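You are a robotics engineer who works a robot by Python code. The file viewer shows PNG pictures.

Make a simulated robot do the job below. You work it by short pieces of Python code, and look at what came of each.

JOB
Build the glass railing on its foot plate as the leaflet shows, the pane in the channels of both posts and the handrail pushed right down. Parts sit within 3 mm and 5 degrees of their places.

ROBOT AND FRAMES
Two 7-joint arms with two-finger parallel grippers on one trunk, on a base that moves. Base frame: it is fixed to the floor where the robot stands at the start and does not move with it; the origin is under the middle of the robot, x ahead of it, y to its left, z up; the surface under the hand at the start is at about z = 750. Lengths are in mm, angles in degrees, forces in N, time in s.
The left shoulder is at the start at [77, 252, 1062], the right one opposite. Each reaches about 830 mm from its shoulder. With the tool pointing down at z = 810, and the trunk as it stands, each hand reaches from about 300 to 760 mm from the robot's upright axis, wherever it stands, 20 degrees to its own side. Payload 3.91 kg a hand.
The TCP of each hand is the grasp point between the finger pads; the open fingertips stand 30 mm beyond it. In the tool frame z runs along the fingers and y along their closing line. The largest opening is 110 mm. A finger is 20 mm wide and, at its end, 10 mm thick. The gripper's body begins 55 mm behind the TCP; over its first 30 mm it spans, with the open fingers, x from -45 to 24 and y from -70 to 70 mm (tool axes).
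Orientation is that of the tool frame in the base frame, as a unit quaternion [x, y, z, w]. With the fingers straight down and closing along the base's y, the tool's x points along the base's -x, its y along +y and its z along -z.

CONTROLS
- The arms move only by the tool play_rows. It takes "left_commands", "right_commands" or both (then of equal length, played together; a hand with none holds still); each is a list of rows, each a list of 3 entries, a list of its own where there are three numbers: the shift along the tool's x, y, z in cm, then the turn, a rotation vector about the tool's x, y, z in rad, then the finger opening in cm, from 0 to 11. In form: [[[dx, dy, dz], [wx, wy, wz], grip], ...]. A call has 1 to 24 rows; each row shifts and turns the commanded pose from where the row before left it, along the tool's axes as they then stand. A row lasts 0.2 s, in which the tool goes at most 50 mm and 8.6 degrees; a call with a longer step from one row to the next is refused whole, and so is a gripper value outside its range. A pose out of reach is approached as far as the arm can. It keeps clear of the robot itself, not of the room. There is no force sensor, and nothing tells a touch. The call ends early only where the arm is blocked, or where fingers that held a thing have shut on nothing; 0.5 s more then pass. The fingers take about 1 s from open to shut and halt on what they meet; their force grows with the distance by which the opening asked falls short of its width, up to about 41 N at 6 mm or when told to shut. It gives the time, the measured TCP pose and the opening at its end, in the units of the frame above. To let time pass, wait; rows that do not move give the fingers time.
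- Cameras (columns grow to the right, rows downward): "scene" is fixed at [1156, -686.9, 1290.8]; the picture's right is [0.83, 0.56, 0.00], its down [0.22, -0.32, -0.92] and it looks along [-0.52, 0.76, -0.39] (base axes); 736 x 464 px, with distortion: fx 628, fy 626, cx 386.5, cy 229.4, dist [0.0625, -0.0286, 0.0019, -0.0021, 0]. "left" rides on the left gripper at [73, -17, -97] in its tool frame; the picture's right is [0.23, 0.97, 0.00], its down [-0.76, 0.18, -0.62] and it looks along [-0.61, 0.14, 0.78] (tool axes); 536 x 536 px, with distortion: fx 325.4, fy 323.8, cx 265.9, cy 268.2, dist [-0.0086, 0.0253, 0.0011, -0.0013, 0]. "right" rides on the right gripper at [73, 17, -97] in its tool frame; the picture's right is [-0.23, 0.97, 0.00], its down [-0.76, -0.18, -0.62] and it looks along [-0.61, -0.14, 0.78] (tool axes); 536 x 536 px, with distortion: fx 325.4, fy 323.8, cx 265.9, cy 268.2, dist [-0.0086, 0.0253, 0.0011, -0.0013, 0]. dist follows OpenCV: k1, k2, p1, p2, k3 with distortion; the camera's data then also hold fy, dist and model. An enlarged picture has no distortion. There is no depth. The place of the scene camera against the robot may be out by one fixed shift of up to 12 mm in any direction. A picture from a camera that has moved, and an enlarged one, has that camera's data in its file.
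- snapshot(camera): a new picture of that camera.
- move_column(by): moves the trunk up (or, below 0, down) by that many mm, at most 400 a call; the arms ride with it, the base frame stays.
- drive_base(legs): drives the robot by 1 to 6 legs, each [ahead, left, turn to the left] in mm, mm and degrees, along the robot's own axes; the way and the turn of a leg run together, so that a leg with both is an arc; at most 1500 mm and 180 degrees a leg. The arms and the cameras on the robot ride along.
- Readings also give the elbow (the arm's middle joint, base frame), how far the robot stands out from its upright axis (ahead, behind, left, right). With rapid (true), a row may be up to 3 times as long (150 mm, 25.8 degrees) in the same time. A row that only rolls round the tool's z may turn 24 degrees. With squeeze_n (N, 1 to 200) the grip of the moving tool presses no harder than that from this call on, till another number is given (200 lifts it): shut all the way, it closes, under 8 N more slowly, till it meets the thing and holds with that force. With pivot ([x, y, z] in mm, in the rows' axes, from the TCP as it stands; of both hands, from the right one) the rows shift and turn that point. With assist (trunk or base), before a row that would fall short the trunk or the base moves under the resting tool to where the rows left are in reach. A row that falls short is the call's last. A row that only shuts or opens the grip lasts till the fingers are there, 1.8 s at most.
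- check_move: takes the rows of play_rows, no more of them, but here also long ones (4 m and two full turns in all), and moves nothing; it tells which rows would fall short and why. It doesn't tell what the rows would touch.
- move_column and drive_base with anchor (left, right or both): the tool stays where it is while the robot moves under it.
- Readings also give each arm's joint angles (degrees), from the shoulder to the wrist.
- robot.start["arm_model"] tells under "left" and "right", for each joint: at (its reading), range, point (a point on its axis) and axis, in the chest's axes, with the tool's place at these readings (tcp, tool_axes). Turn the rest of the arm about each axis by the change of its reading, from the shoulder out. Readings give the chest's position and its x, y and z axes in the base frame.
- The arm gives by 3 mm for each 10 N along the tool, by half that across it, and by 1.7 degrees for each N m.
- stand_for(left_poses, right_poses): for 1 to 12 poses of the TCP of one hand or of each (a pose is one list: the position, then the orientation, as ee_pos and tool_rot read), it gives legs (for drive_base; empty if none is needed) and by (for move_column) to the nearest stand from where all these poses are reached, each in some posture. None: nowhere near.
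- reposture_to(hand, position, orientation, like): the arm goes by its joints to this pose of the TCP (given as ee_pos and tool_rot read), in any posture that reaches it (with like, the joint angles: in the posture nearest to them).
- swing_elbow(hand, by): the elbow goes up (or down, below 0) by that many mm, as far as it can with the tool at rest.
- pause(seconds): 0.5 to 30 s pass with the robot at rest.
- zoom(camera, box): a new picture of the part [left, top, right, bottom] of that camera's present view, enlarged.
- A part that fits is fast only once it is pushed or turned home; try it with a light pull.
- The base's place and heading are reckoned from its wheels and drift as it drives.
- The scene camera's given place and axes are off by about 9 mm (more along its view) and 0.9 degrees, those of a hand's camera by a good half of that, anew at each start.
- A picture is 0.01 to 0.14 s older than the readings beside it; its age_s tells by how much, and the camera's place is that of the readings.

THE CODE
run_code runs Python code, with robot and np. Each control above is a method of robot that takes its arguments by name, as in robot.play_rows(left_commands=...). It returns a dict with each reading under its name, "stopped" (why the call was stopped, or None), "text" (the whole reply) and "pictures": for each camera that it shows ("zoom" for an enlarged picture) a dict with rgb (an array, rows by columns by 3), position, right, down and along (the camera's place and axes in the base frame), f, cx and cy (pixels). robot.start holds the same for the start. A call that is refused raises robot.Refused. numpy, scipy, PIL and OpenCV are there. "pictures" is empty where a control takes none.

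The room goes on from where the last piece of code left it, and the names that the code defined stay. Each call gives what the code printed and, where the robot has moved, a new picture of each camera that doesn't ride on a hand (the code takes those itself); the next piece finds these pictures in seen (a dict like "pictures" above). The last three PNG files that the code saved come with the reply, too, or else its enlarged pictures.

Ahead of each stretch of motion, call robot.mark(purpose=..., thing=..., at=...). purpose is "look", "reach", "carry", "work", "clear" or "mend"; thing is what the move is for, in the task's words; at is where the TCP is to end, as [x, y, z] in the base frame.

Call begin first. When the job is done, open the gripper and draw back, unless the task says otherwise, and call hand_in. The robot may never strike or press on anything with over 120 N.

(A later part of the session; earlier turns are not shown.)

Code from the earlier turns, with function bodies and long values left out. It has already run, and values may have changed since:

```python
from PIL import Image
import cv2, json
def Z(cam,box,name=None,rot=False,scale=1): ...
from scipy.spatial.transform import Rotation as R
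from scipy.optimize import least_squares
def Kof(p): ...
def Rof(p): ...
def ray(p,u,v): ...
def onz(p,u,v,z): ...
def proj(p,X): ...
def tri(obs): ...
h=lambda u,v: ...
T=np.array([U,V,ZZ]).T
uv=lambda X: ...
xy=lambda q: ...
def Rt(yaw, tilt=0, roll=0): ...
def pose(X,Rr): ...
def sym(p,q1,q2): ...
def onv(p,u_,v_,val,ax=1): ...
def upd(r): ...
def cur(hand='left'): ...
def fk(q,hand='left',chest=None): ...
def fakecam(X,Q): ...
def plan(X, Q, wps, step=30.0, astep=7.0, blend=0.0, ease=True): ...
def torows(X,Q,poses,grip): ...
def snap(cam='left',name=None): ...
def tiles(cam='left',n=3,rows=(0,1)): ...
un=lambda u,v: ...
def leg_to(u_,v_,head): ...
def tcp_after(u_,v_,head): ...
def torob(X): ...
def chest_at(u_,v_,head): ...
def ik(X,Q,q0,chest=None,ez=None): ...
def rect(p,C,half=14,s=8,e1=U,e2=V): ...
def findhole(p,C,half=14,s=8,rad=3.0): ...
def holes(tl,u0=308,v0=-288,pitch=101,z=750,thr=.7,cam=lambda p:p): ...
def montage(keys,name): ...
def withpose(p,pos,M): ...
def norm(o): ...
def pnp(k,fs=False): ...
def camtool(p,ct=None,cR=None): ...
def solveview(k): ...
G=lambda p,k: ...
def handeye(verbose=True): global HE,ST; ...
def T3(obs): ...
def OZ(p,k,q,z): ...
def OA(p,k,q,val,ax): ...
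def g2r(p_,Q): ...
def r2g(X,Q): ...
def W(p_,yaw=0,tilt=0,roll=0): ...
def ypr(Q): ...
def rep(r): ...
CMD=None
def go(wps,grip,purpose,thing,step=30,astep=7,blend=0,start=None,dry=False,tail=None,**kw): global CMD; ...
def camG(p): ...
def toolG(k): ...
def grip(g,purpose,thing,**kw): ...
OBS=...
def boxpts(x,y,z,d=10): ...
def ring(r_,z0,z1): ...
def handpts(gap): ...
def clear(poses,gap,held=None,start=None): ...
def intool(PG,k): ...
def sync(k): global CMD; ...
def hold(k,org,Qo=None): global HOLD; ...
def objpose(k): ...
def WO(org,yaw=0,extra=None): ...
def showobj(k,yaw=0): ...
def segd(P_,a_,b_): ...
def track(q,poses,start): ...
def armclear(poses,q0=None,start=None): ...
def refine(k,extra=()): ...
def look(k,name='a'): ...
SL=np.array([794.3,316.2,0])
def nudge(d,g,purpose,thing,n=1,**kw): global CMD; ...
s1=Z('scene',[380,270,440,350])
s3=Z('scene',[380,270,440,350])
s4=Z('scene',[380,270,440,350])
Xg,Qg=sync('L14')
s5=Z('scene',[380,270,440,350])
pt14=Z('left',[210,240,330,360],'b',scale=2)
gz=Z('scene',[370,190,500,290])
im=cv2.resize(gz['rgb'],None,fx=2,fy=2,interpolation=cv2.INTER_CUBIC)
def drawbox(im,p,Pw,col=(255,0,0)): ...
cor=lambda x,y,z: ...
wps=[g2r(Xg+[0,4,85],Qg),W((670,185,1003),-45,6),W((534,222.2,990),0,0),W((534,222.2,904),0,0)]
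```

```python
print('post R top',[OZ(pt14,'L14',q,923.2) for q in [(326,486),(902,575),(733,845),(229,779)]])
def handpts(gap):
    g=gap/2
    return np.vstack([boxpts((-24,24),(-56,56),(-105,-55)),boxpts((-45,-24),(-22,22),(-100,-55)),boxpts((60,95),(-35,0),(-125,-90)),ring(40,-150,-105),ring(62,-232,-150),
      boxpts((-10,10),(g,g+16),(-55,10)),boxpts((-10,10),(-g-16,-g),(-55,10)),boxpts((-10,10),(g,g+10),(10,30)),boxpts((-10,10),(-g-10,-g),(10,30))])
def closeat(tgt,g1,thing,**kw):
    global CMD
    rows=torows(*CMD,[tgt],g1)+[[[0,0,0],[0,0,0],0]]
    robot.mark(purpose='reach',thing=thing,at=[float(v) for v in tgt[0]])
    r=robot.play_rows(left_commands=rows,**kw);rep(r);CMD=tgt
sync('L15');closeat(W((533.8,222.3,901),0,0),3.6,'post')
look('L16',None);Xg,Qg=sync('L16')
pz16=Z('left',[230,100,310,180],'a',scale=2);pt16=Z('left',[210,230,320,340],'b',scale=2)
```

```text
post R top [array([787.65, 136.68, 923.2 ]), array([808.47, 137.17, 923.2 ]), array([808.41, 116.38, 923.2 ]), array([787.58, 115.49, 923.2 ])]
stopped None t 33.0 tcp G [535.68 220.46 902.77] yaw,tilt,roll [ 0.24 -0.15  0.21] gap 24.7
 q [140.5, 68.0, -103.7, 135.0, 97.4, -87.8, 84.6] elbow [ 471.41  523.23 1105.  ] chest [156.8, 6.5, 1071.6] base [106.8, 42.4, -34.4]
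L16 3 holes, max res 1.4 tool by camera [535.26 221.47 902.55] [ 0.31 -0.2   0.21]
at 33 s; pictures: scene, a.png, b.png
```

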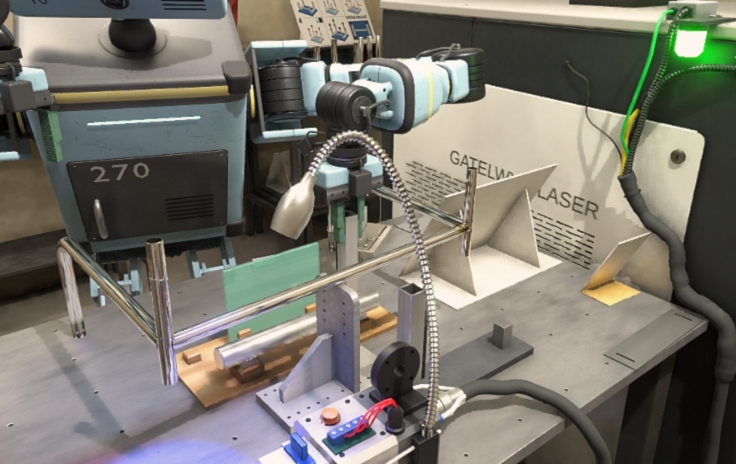

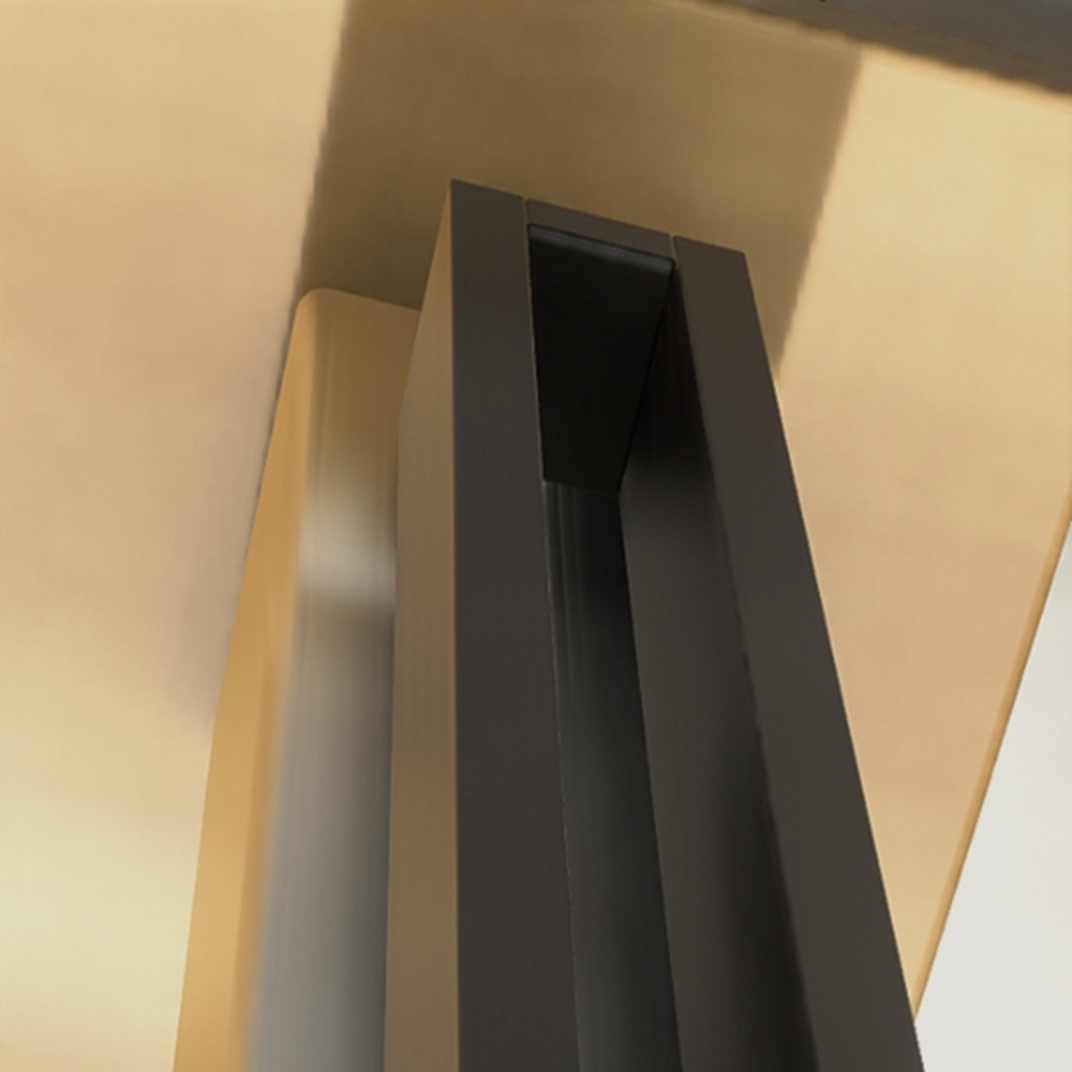

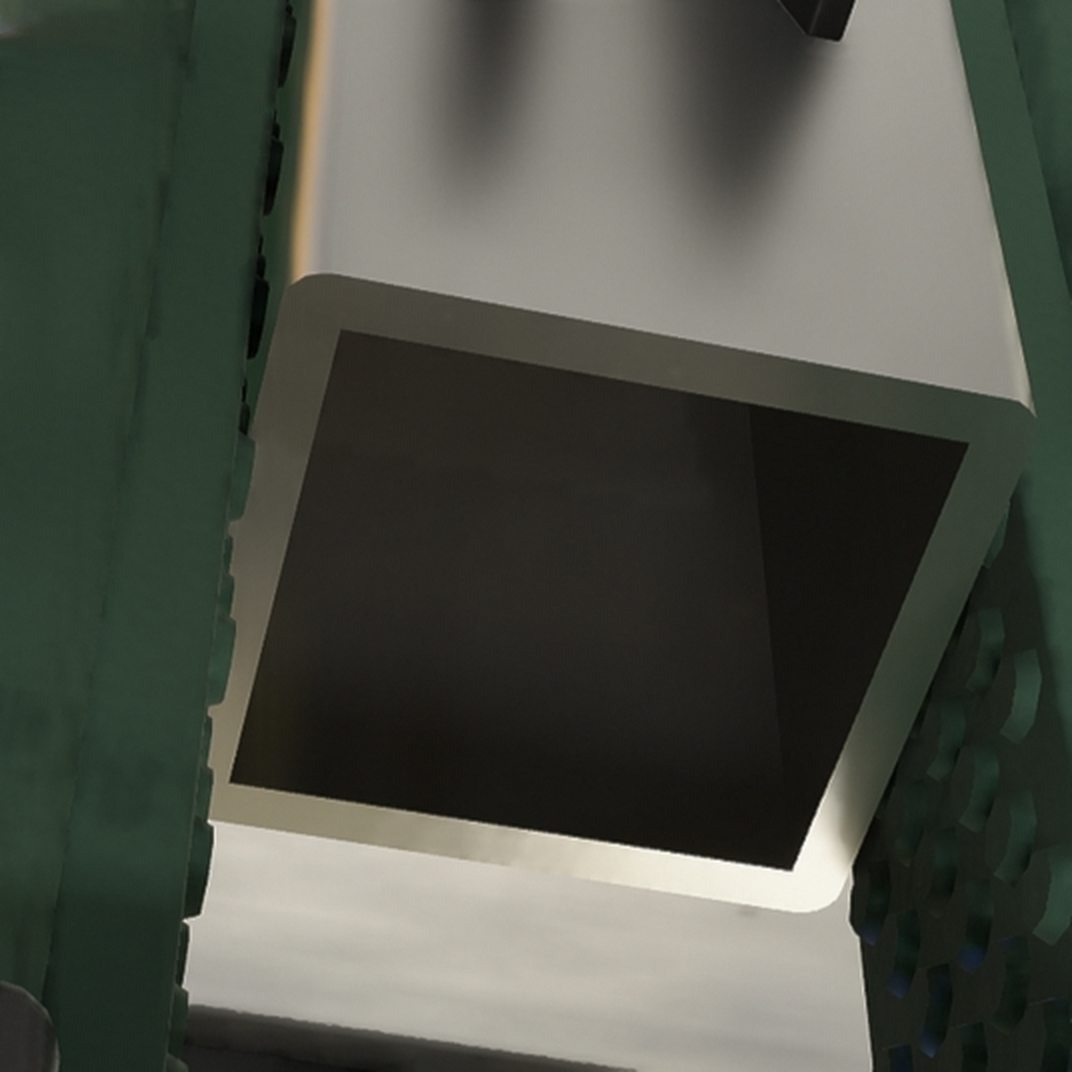

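```python
def fitobj(obs,org0,yaw0=0):
    Q0=R.from_euler('z',yaw0,degrees=True)
    def f(x):
        Q=R.from_rotvec(x[3:])*Q0
        return np.concatenate([(proj(G(p,k),xy(np.array(org0)+x[:3])+Q.apply(xy(m)))[0]-h(*q))/p['f']*1000 for p,k,q,m in obs])
    s=least_squares(f,np.zeros(6),x_scale=[1,1,1,.01,.01,.01]);x=s.x
    print('fit',np.array(org0)+x[:3],'rot',np.degrees(uv(x[3:])),'rms mrad',np.sqrt(np.mean(s.fun**2)).round(2))
    return np.array(org0)+x[:3],R.from_rotvec(x[3:])*Q0
w_=10.45
o,Qo=fitobj([(pt16,'L16',(341,329),(-w_,-w_,160.2)),(pt16,'L16',(969,443),(-w_,w_,160.2)),(pt16,'L16',(792,870),(w_,w_,160.2)),(pt16,'L16',(229,782),(w_,-w_,160.2)),
 (pz16,'L16',(451,178),(-23.3,-7.15,19.4)),(pz16,'L16',(745,252),(-23.3,7.15,19.4)),(pz16,'L16',(528,222),(-23.3,-3.5,24.2)),(pz16,'L16',(673,259),(-23.3,3.5,24.2))],(534,222,758.3))
hold('L16',o,Qo);OBS.pop('postL')
held=intool(boxpts((511,546.6),(209.7,234.7),(758.5,918.5)),'L16')
wps=[g2r(Xg+[0,0,100],Qg),W((570,225,1082),12,2),W((660,232,1106),48,2),W((760,250,1104),82,0),W((800,295,1075),90,0),WO(SL+[0,0,870],90)]
ps=go(wps,0,'carry','post',step=34,blend=16,dry=True);clear(ps,25,held);q1=armclear(ps)
p2=plan(*ps[-1],[WO(SL+[0,0,812],90)],10);armclear(p2,q1,ps[-1])
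p2=plan(*ps[-1],[WO(SL+[0,0,763],90)],10);armclear(p2,q1,ps[-1]);
```

```text
fit [534.05 221.77 758.47] rot [ 0.02 -0.05  0.09] rms mrad 0.14
21 rows: every row is in reach
{'cross': (25, 13), 'tubeL': (52, 0), 'stubL': (53, 20), 'pane': (34, 0), 'rail': (48, 0)}
arm {'wall': (69, 0)} end q [ 147.   52. -107.   66.  103.  -99.  122.] elbow [ 518.  451. 1150.] limit margin [12. 68. 40.  9. 48.  6. 50.]
arm {'stubL': (65, 6)} end q [ 142.   54. -108.   70.  102.  -92.  123.] elbow [ 519.  461. 1128.] limit margin [23. 75. 39. 64. 61. 17. 49.]
arm {'stubL': (27, 11)} end q [ 138.   55. -109.   72.  101.  -87.  124.] elbow [ 520.  464. 1109.] limit margin [23. 75. 38. 64. 61. 17. 48.]
at 33 s; pictures: scene
```

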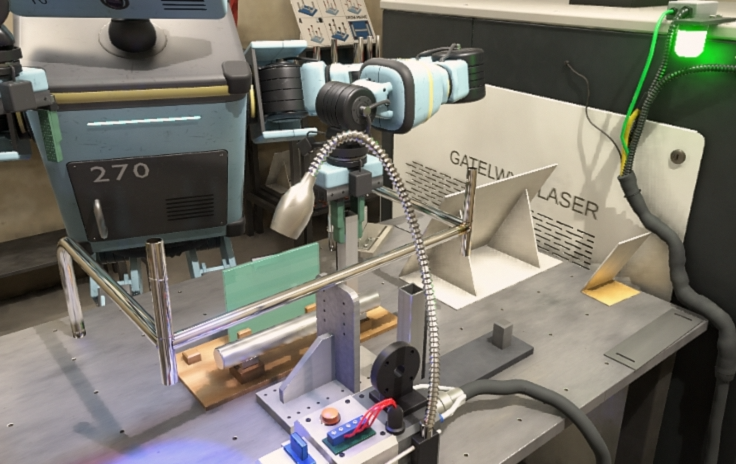

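```python
wps=wps+[WO(SL+[0,0,816],90)]
go(wps,0,'carry','post',step=34,blend=16)
look('L17');showobj('L17',90)
pz17=Z('left',[230,100,310,180],'b',scale=2);sS2=Z('scene',[455,295,555,358],'c',scale=2)
```

```text
22 rows: every row is in reach
stopped None t 37.9 tcp G [793.86 315.1  960.87] yaw,tilt,roll [90.17 -0.3   0.37] gap 24.7
 q [143.4, 53.2, -109.4, 69.6, 102.8, -92.4, 122.9] elbow [ 519.69  459.52 1131.3 ] chest [157.1, 6.7, 1072.3] base [106.8, 42.4, -34.4]
L17 6 holes, max res 2.4 tool by camera [795.75 314.62 959.34] [90.14 -0.18  0.29]
object [795.25 313.47 815.26] rot err about u,v,z [ 0.07  0.1  -0.08]
at 38 s; pictures: scene, a.png, b.png, c.png
```

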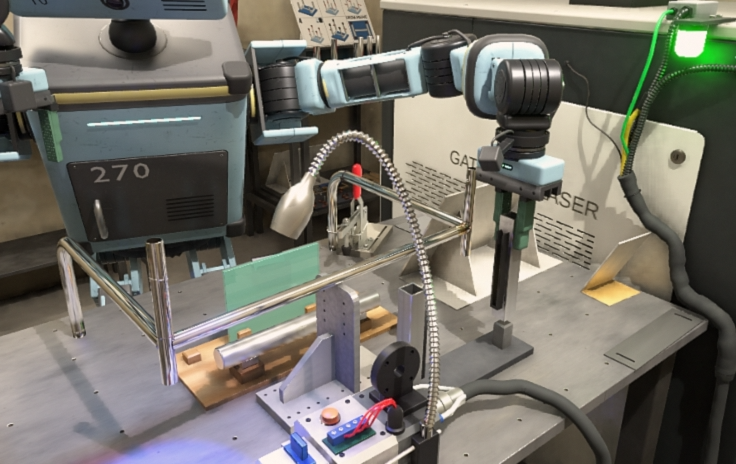

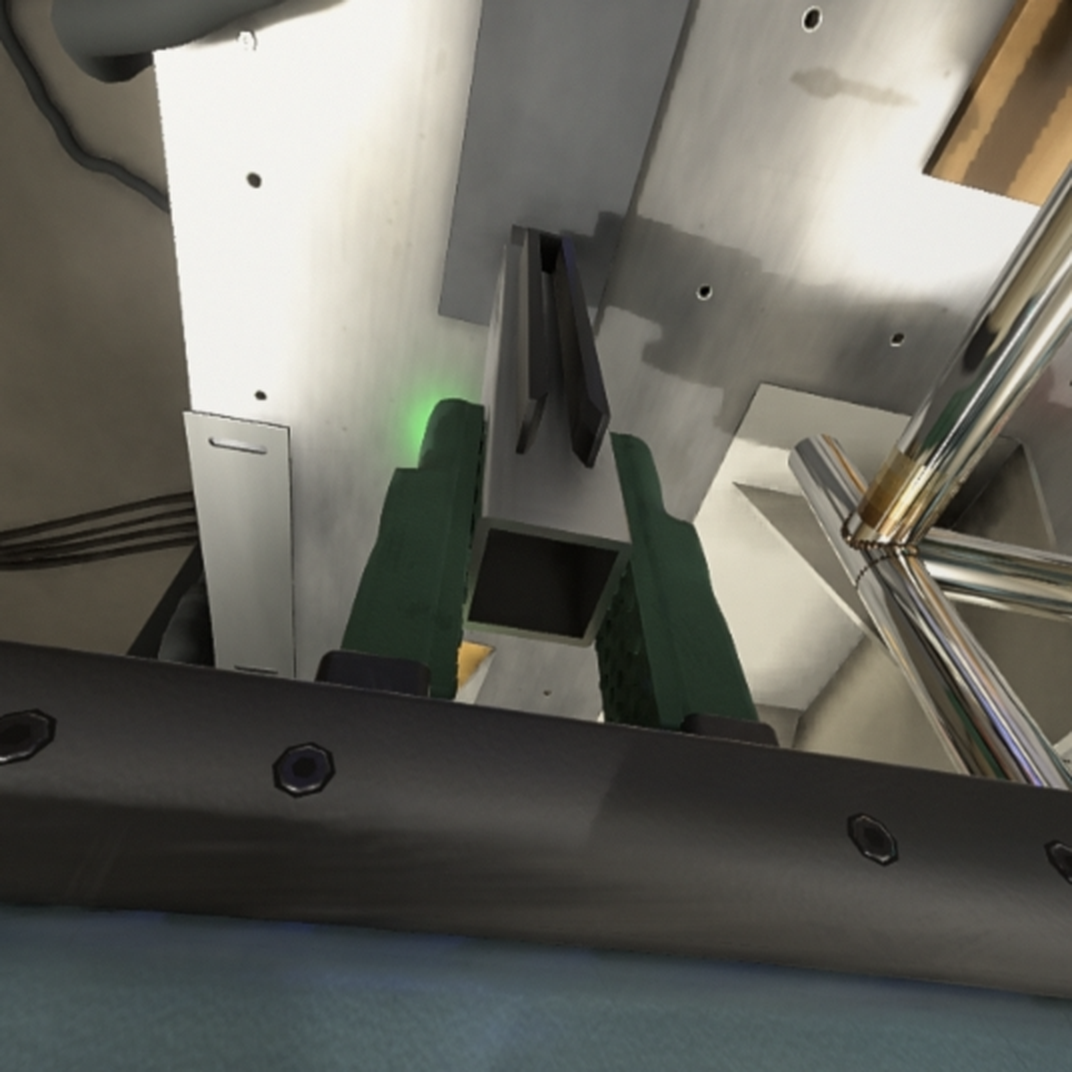

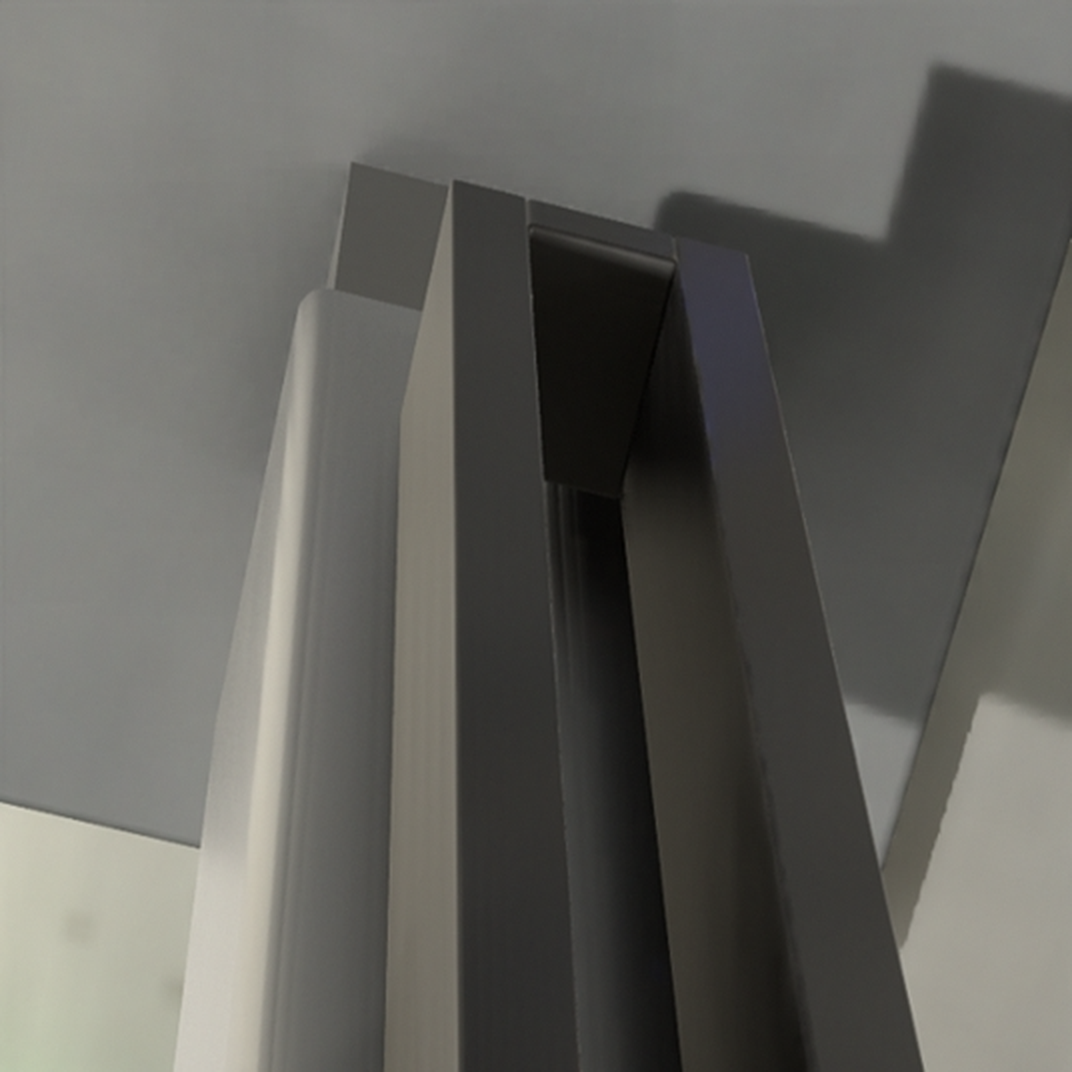

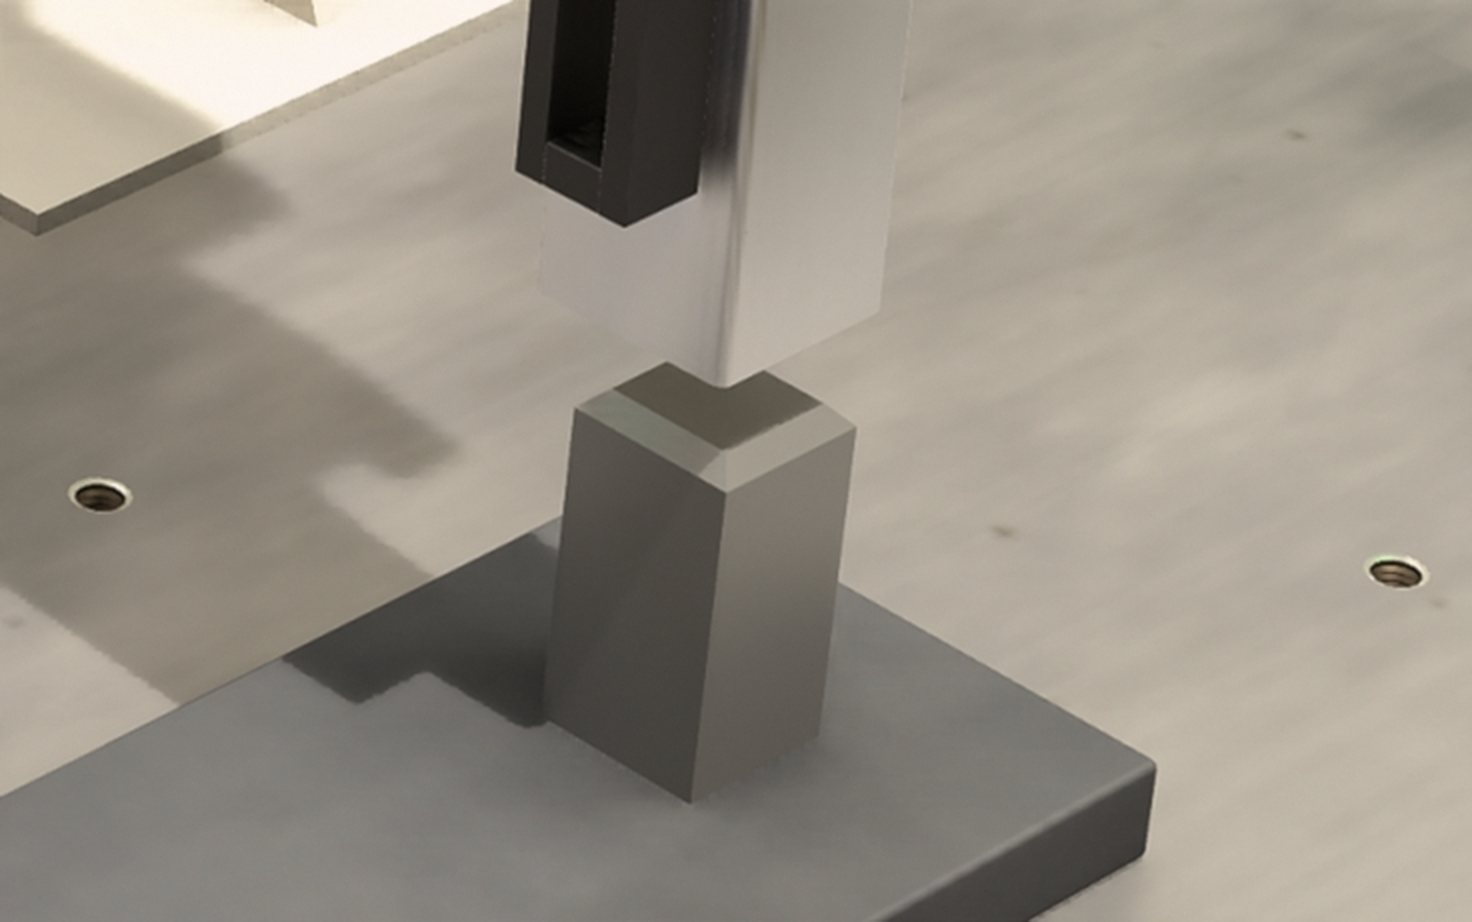

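```python
print('spigot corner',T3([(pz17,'L17',(352,162)),(sS2,'S',(691,803))]),'channel corner',T3([(pz17,'L17',(454,179)),(sS2,'S',(624,228))]))
X_,Q_=objpose('L17');print('pred',X_+uv(Q_.apply(xy((-23.3,-7.15,19.4)))))
sync('L17');SLc=SL+[0.2,-0.3,0]
ps=go([WO(SLc+[0,0,810],90)],0,'work','post',step=6,tail=([WO(SLc+[0,0,754],90)],7),dry=True);clear(ps,25);armclear(ps)
go([WO(SLc+[0,0,810],90)],0,'work','post',step=6,tail=([WO(SLc+[0,0,754],90)],7))
look('L18',None);showobj('L18',90)
sS3=Z('scene',[455,295,555,358],'c',scale=2)
```

```text
spigot corner (array([804.84, 306.41, 762.77]), [0.1, 0.1]) channel corner (array([802.38, 290.08, 835.32]), [0.1, 0.1])
pred [802.4  290.14 834.62]
10 rows: every row is in reach
{'cross': (36, 9), 'tubeL': (38, 9), 'stubL': (26, 9)}
arm {'stubL': (23, 9)} end q [ 138.   55. -111.   72.  101.  -85.  124.] elbow [ 521.  465. 1109.] limit margin [27. 77. 36. 68. 61. 23. 48.]
10 rows: every row is in reach
stopped None t 40.2 tcp G [794.37 319.1  907.87] yaw,tilt,roll [90.17 -0.39 -0.14] gap 24.7
 q [138.8, 54.8, -111.1, 72.1, 101.6, -85.7, 123.7] elbow [ 522.54  465.38 1113.8 ] chest [156.1, 6.1, 1072.6] base [106.8, 42.4, -34.4]
L18 3 holes, max res 1.5 tool by camera [794.02 317.71 907.96] [90.17 -0.51 -0.08]
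object [794.46 315.72 763.89] rot err about u,v,z [-0.26 -0.27 -0.06]
at 40 s; pictures: scene, c.png
```

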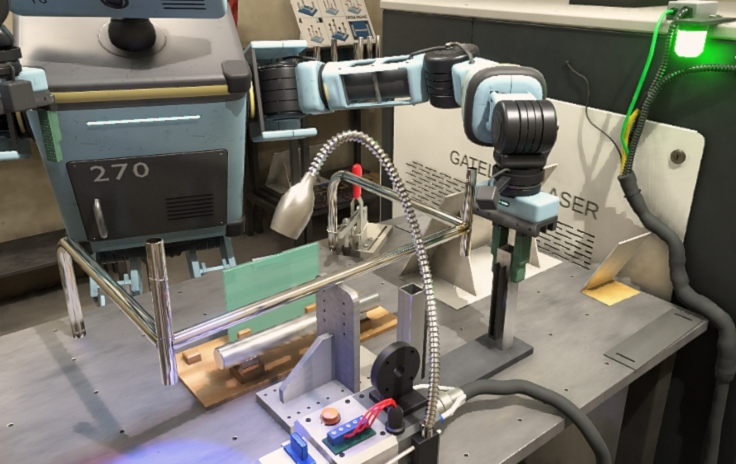

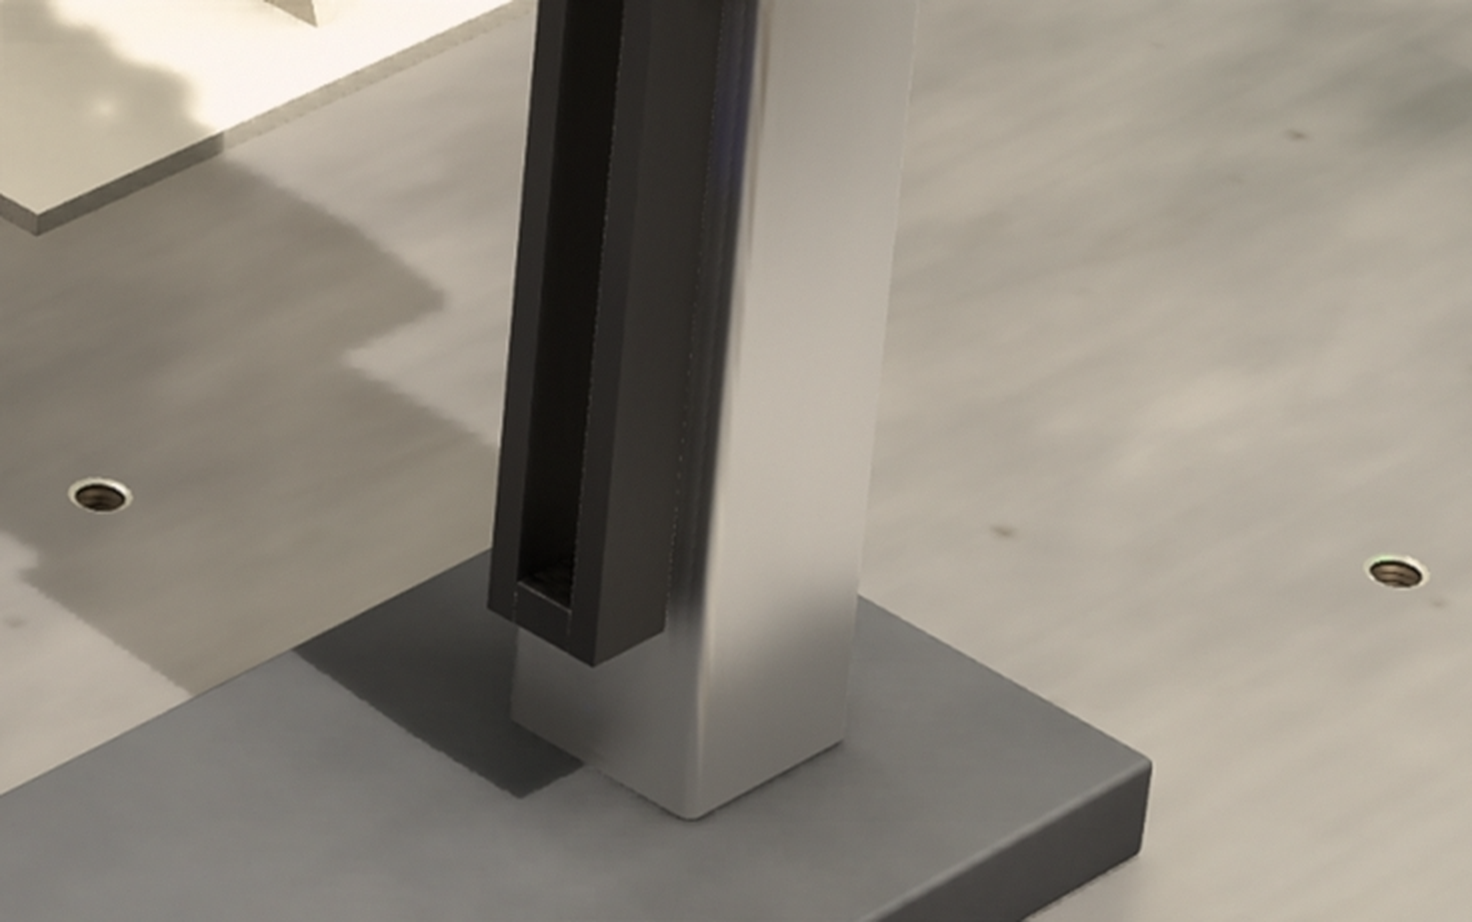

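```python
ft=Z('scene',[482,330,522,355],'a',scale=2)
print(OA(sS3,'S',(691,821),304.0,1),OA(sS3,'S',(594,667),292.6,1))
pz18=Z('left',[230,100,310,180],'b',scale=2)
print(T3([(pz18,'L18',(454,179)),(sS3,'S',(594,667))]))
```

```text
[807.1  304.   762.78] [801.9  292.6  783.25]
(array([801.48, 292.78, 782.97]), [0.2, 0.2])
at 40 s; pictures: a.png, b.png
```

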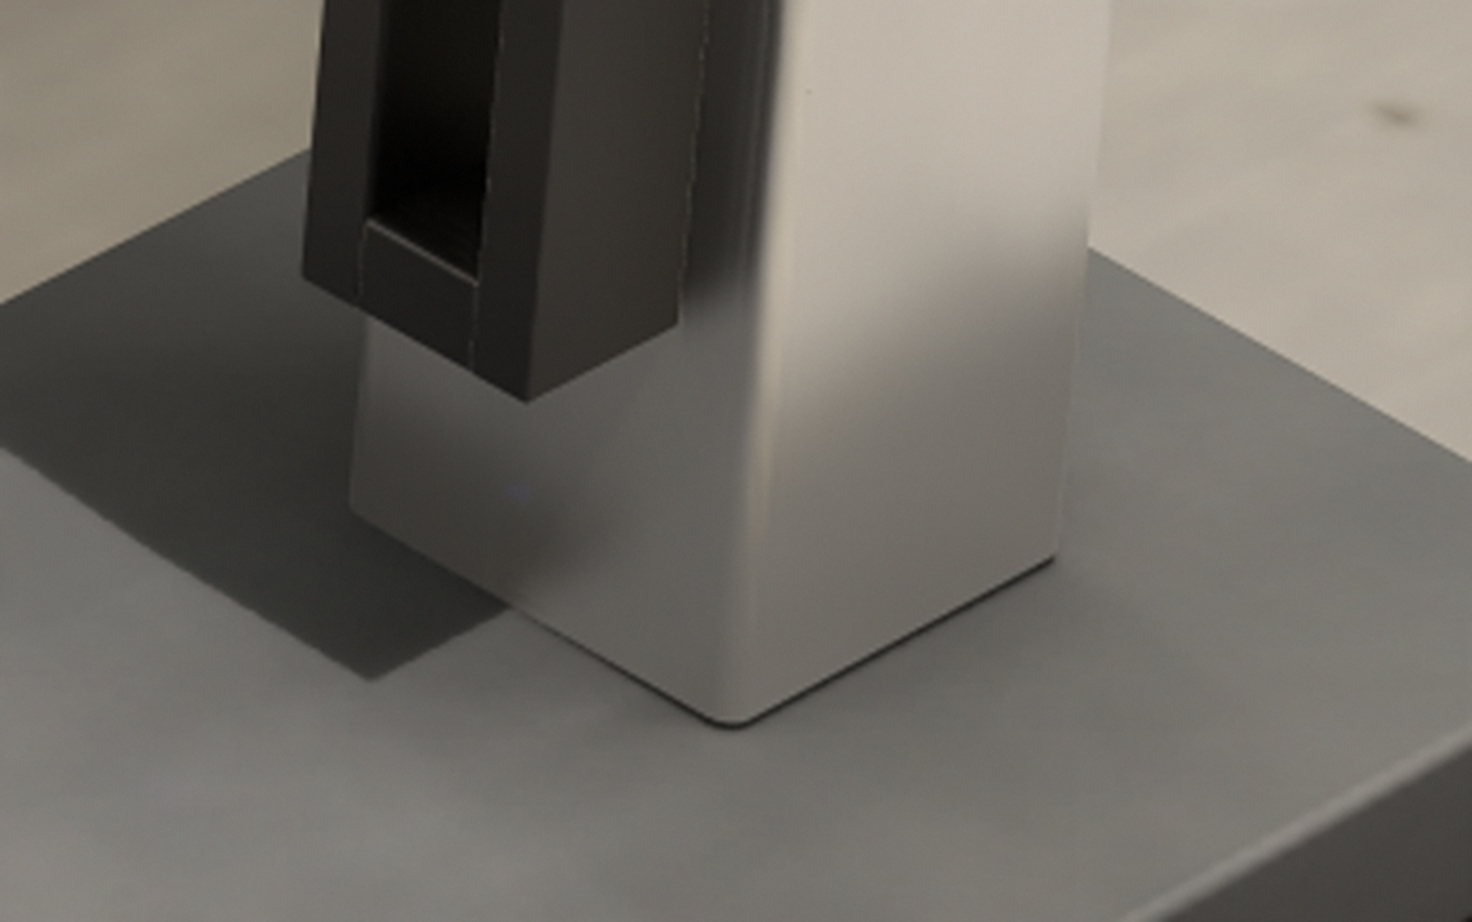

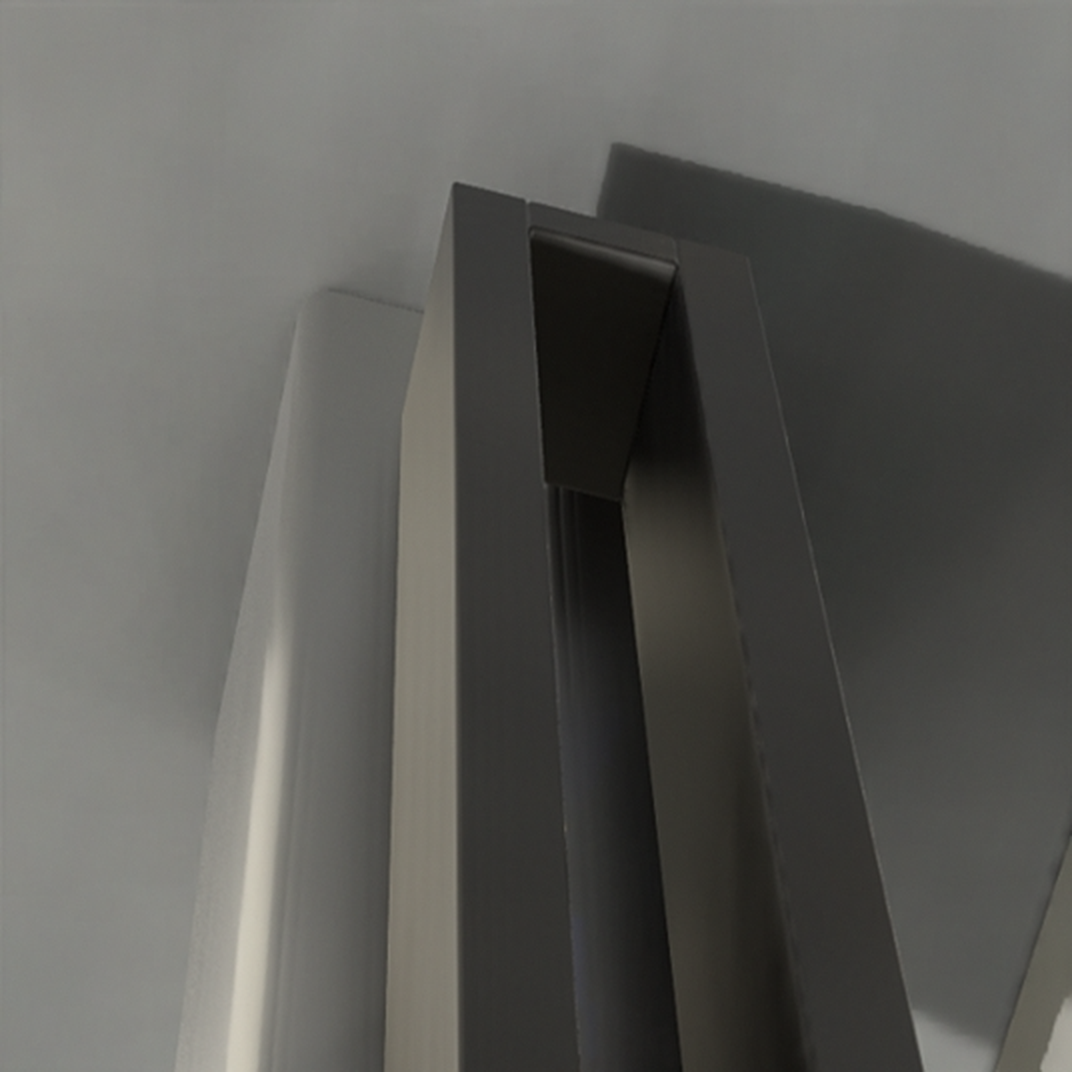

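```python
nudge([0,0,7.5],0,'clear','post',n=2)
grip(4.0,'clear','post')
look('L19',None);Xg,Qg=sync('L19')
pt19=Z('left',[205,225,335,355],'b',scale=2)
OBS['postL']=[((794.3,316.2,763),(794.3,316.2,910),14)]
wps=[g2r(Xg+[0,0,78],Qg),W((745,225,1012),10,0)]
ps=go(wps,4,'clear','post',step=34,astep=7.8,blend=10,dry=True);clear(ps,40);armclear(ps)
go(wps,4,'reach','pane',step=34,astep=7.8,blend=10)
look('L20');tops=Z('scene',[385,230,535,324],'c',scale=2)
```

```text
stopped None t 40.7 tcp G [794.7  319.4  907.87] yaw,tilt,roll [90.1  -0.48 -0.07] gap 24.7
 q [138.9, 54.9, -110.9, 72.3, 101.6, -85.9, 123.7] elbow [ 521.61  463.95 1113.  ] chest [158.1, 6.3, 1073.3] base [106.8, 42.4, -34.5]
stopped None t 41.5 tcp G [792.87 319.6  906.37] yaw,tilt,roll [90.1  -0.57  0.  ] gap 39.6
 q [138.7, 55.3, -110.8, 72.6, 101.5, -85.8, 123.7] elbow [ 520.39  464.21 1114.2 ] chest [158.0, 6.4, 1073.4] base [106.8, 42.4, -34.4]
L19 5 holes, max res 1.9 tool by camera [793.5  318.73 906.03] [90.15 -0.52 -0.  ]
14 rows: every row is in reach
{'cross': (44, 0), 'tubeL': (46, 1), 'stubL': (24, 0), 'postL': (5, 0)}
arm {'stubL': (42, 0)} end q [ 146.   49. -103.   82.  104.  -98.   60.] elbow [ 526.  440. 1154.] limit margin [24. 72. 37. 62. 60. 17. 48.]
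14 rows: every row is in reach
stopped None t 44.7 tcp G [ 745.5   225.57 1014.27] yaw,tilt,roll [10.15  0.01 -0.23] gap 39.6
 q [146.0, 49.3, -102.3, 81.6, 104.4, -98.0, 60.1] elbow [ 523.75  439.14 1158.  ] chest [157.7, 6.5, 1073.8] base [106.8, 42.4, -34.4]
L20 6 holes, max res 4.3 tool by camera [ 745.05  224.87 1013.11] [10.26 -0.02 -0.15]
at 45 s; pictures: scene, b.png, a.png, c.png
```

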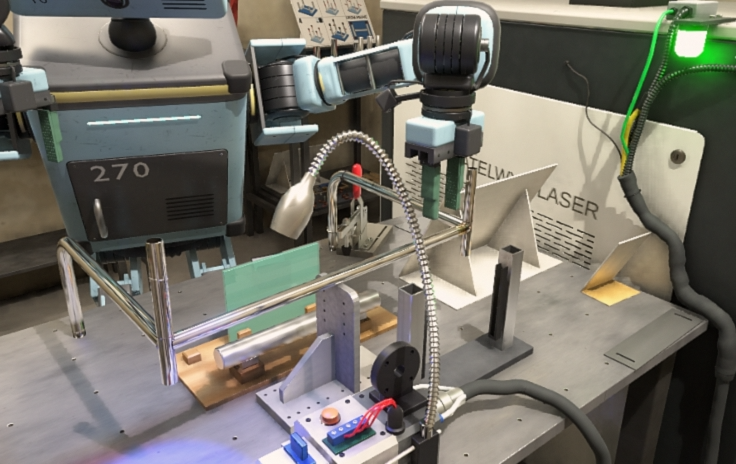

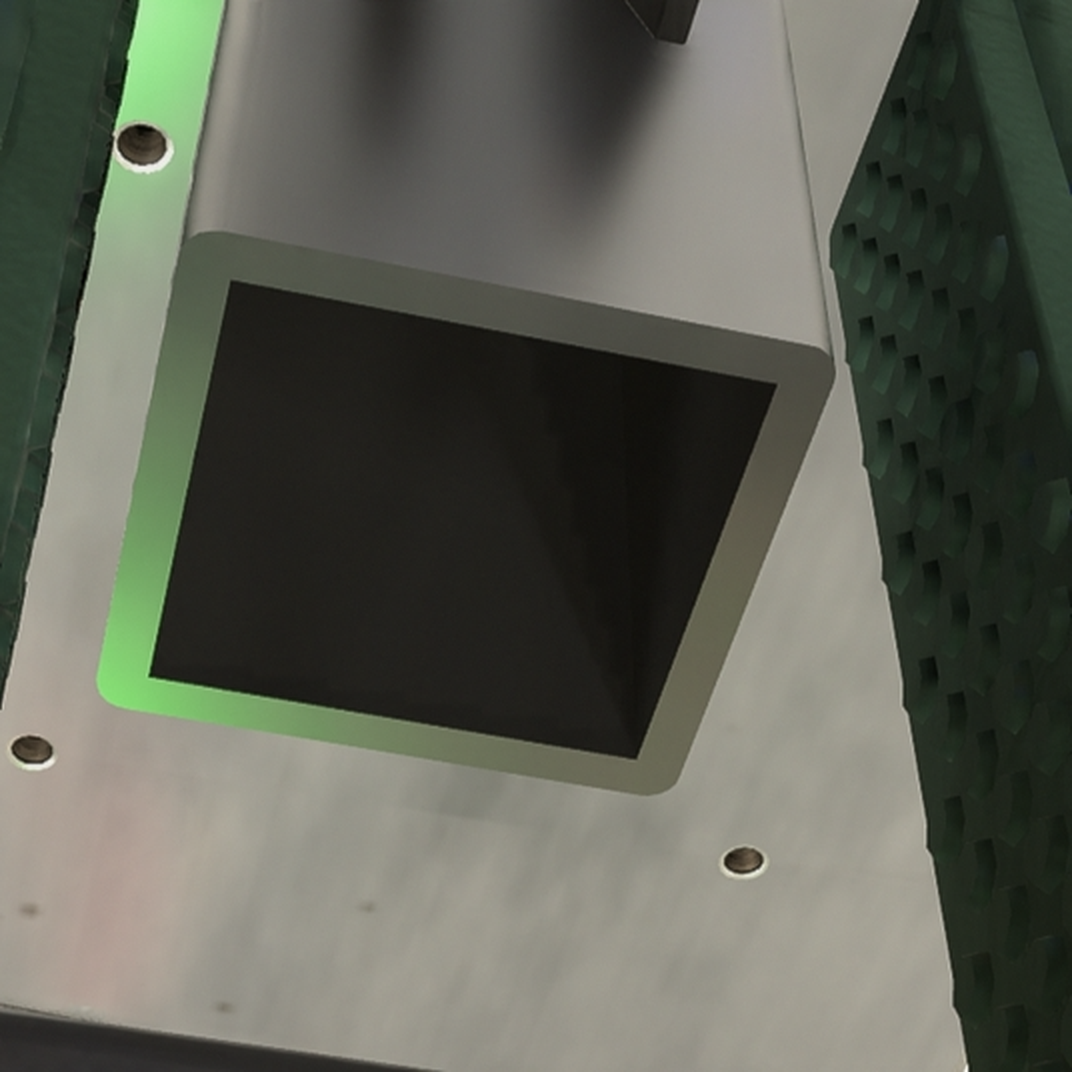

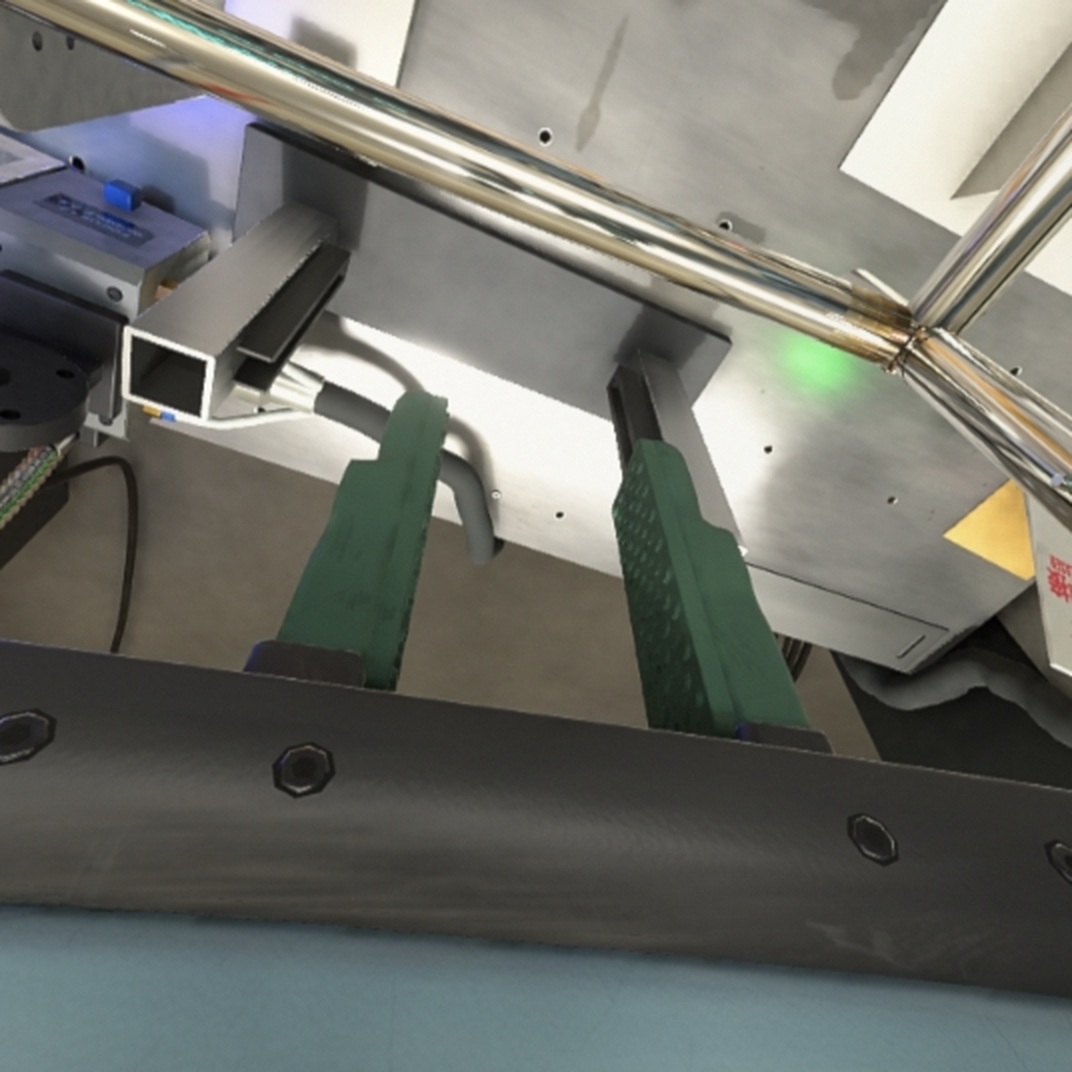

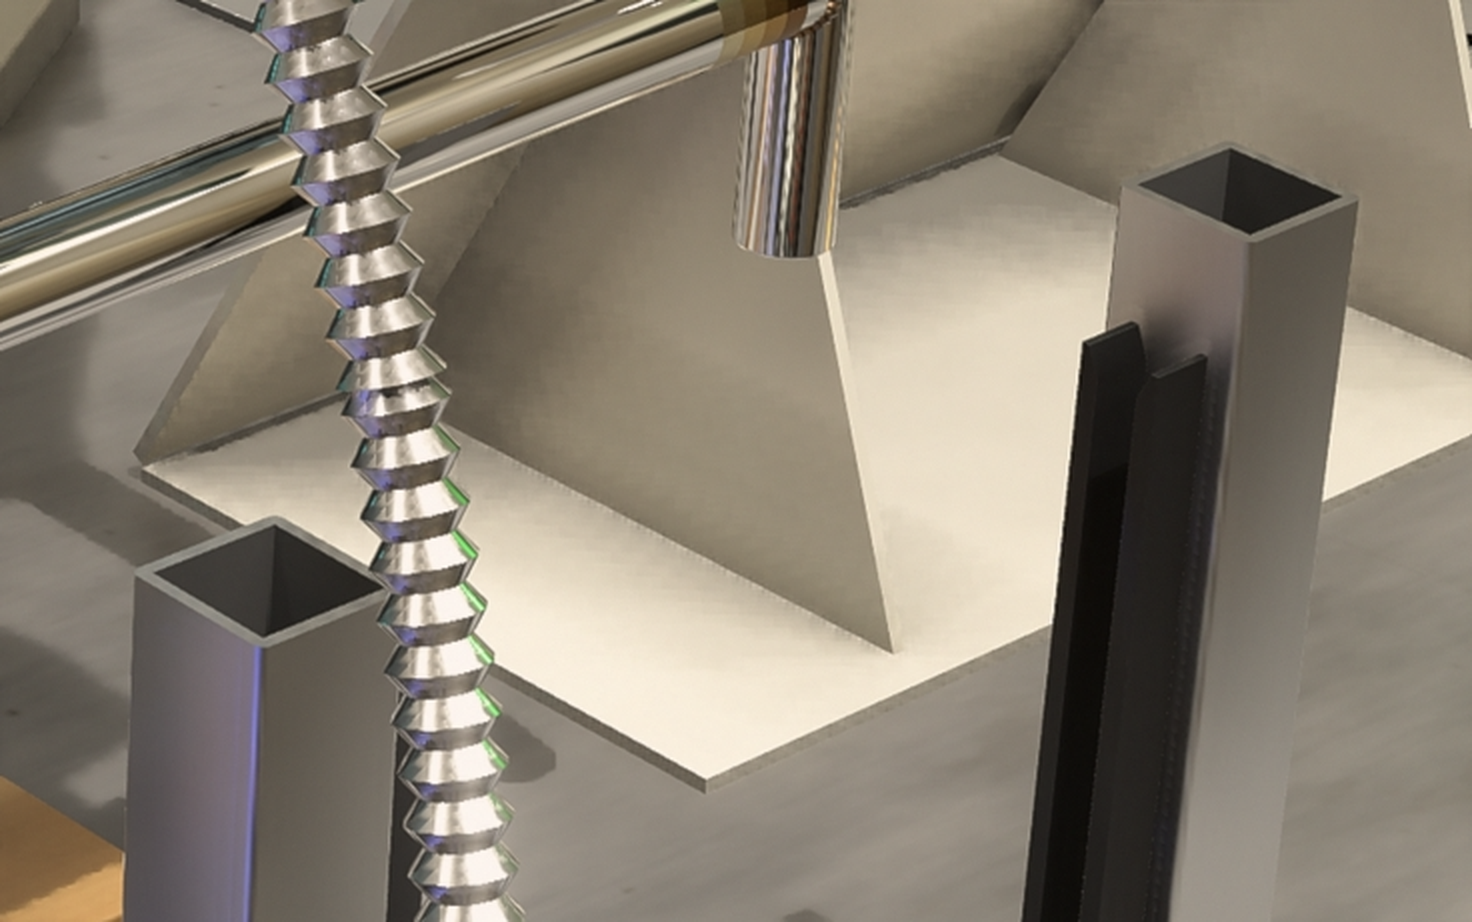

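```python
rt20=Z('left',[50,140,150,240],'b',scale=2)
print('L top',[T3([(pt19,'L19',q),(tops,'S',s_)]) for q,s_ in [((230,280),(1253,234)),((777,384),(1138,184)),((636,759),(1231,149)),((149,677),(1342,197))]])
print('R top scene',[OZ(tops,'S',q,923.2) for q in [(152,573),(264,637),(275,525)]])
sync('L20')
wps=[W((620,140,990),-55,0),W((534,82.1,945),-90,0),W((534,82.1,878),-90,0)]
ps=go(wps,3.6,'reach','pane',step=30,astep=7.8,blend=10,dry=True);clear(ps,36);armclear(ps)
go(wps,3.6,'reach','pane',step=30,astep=7.8,blend=10)
look('L21');
```

```text
L top [(array([807.79, 306.04, 922.68]), [0.3, 0.3]), (array([786.76, 305.75, 923.11]), [0.2, 0.2]), (array([786.45, 327.1 , 922.6 ]), [0.1, 0.1]), (array([807.47, 326.74, 922.61]), [0.0, 0.0])]
R top scene [array([787.42, 116.04, 923.2 ]), array([808.7 , 115.98, 923.2 ]), array([787.47, 136.95, 923.2 ])]
17 rows: every row is in reach
{'cross': (37, 5), 'stubL': (64, 0), 'pane': (15, 16), 'rail': (51, 16)}
arm {} end q [ 132.   41. -100.  124.   94.  -83.   11.] elbow [ 558.  388. 1105.] limit margin [ 24.  64.  45.  20.  58.  17. 114.]
17 rows: every row is in reach
stopped None t 48.5 tcp G [535.57  82.41 879.17] yaw,tilt,roll [-89.99  -0.16  -0.02] gap 35.7
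 q [132.5, 40.6, -100.4, 123.4, 94.7, -82.8, 10.2] elbow [ 558.66  382.52 1105.9 ] chest [157.7, 5.1, 1073.2] base [106.8, 42.4, -34.4]
L21 4 holes, max res 2.2 tool by camera [534.84  81.99 877.92] [-90.    -0.28  -0.15]
at 48 s; pictures: scene, b.png, a.png
```

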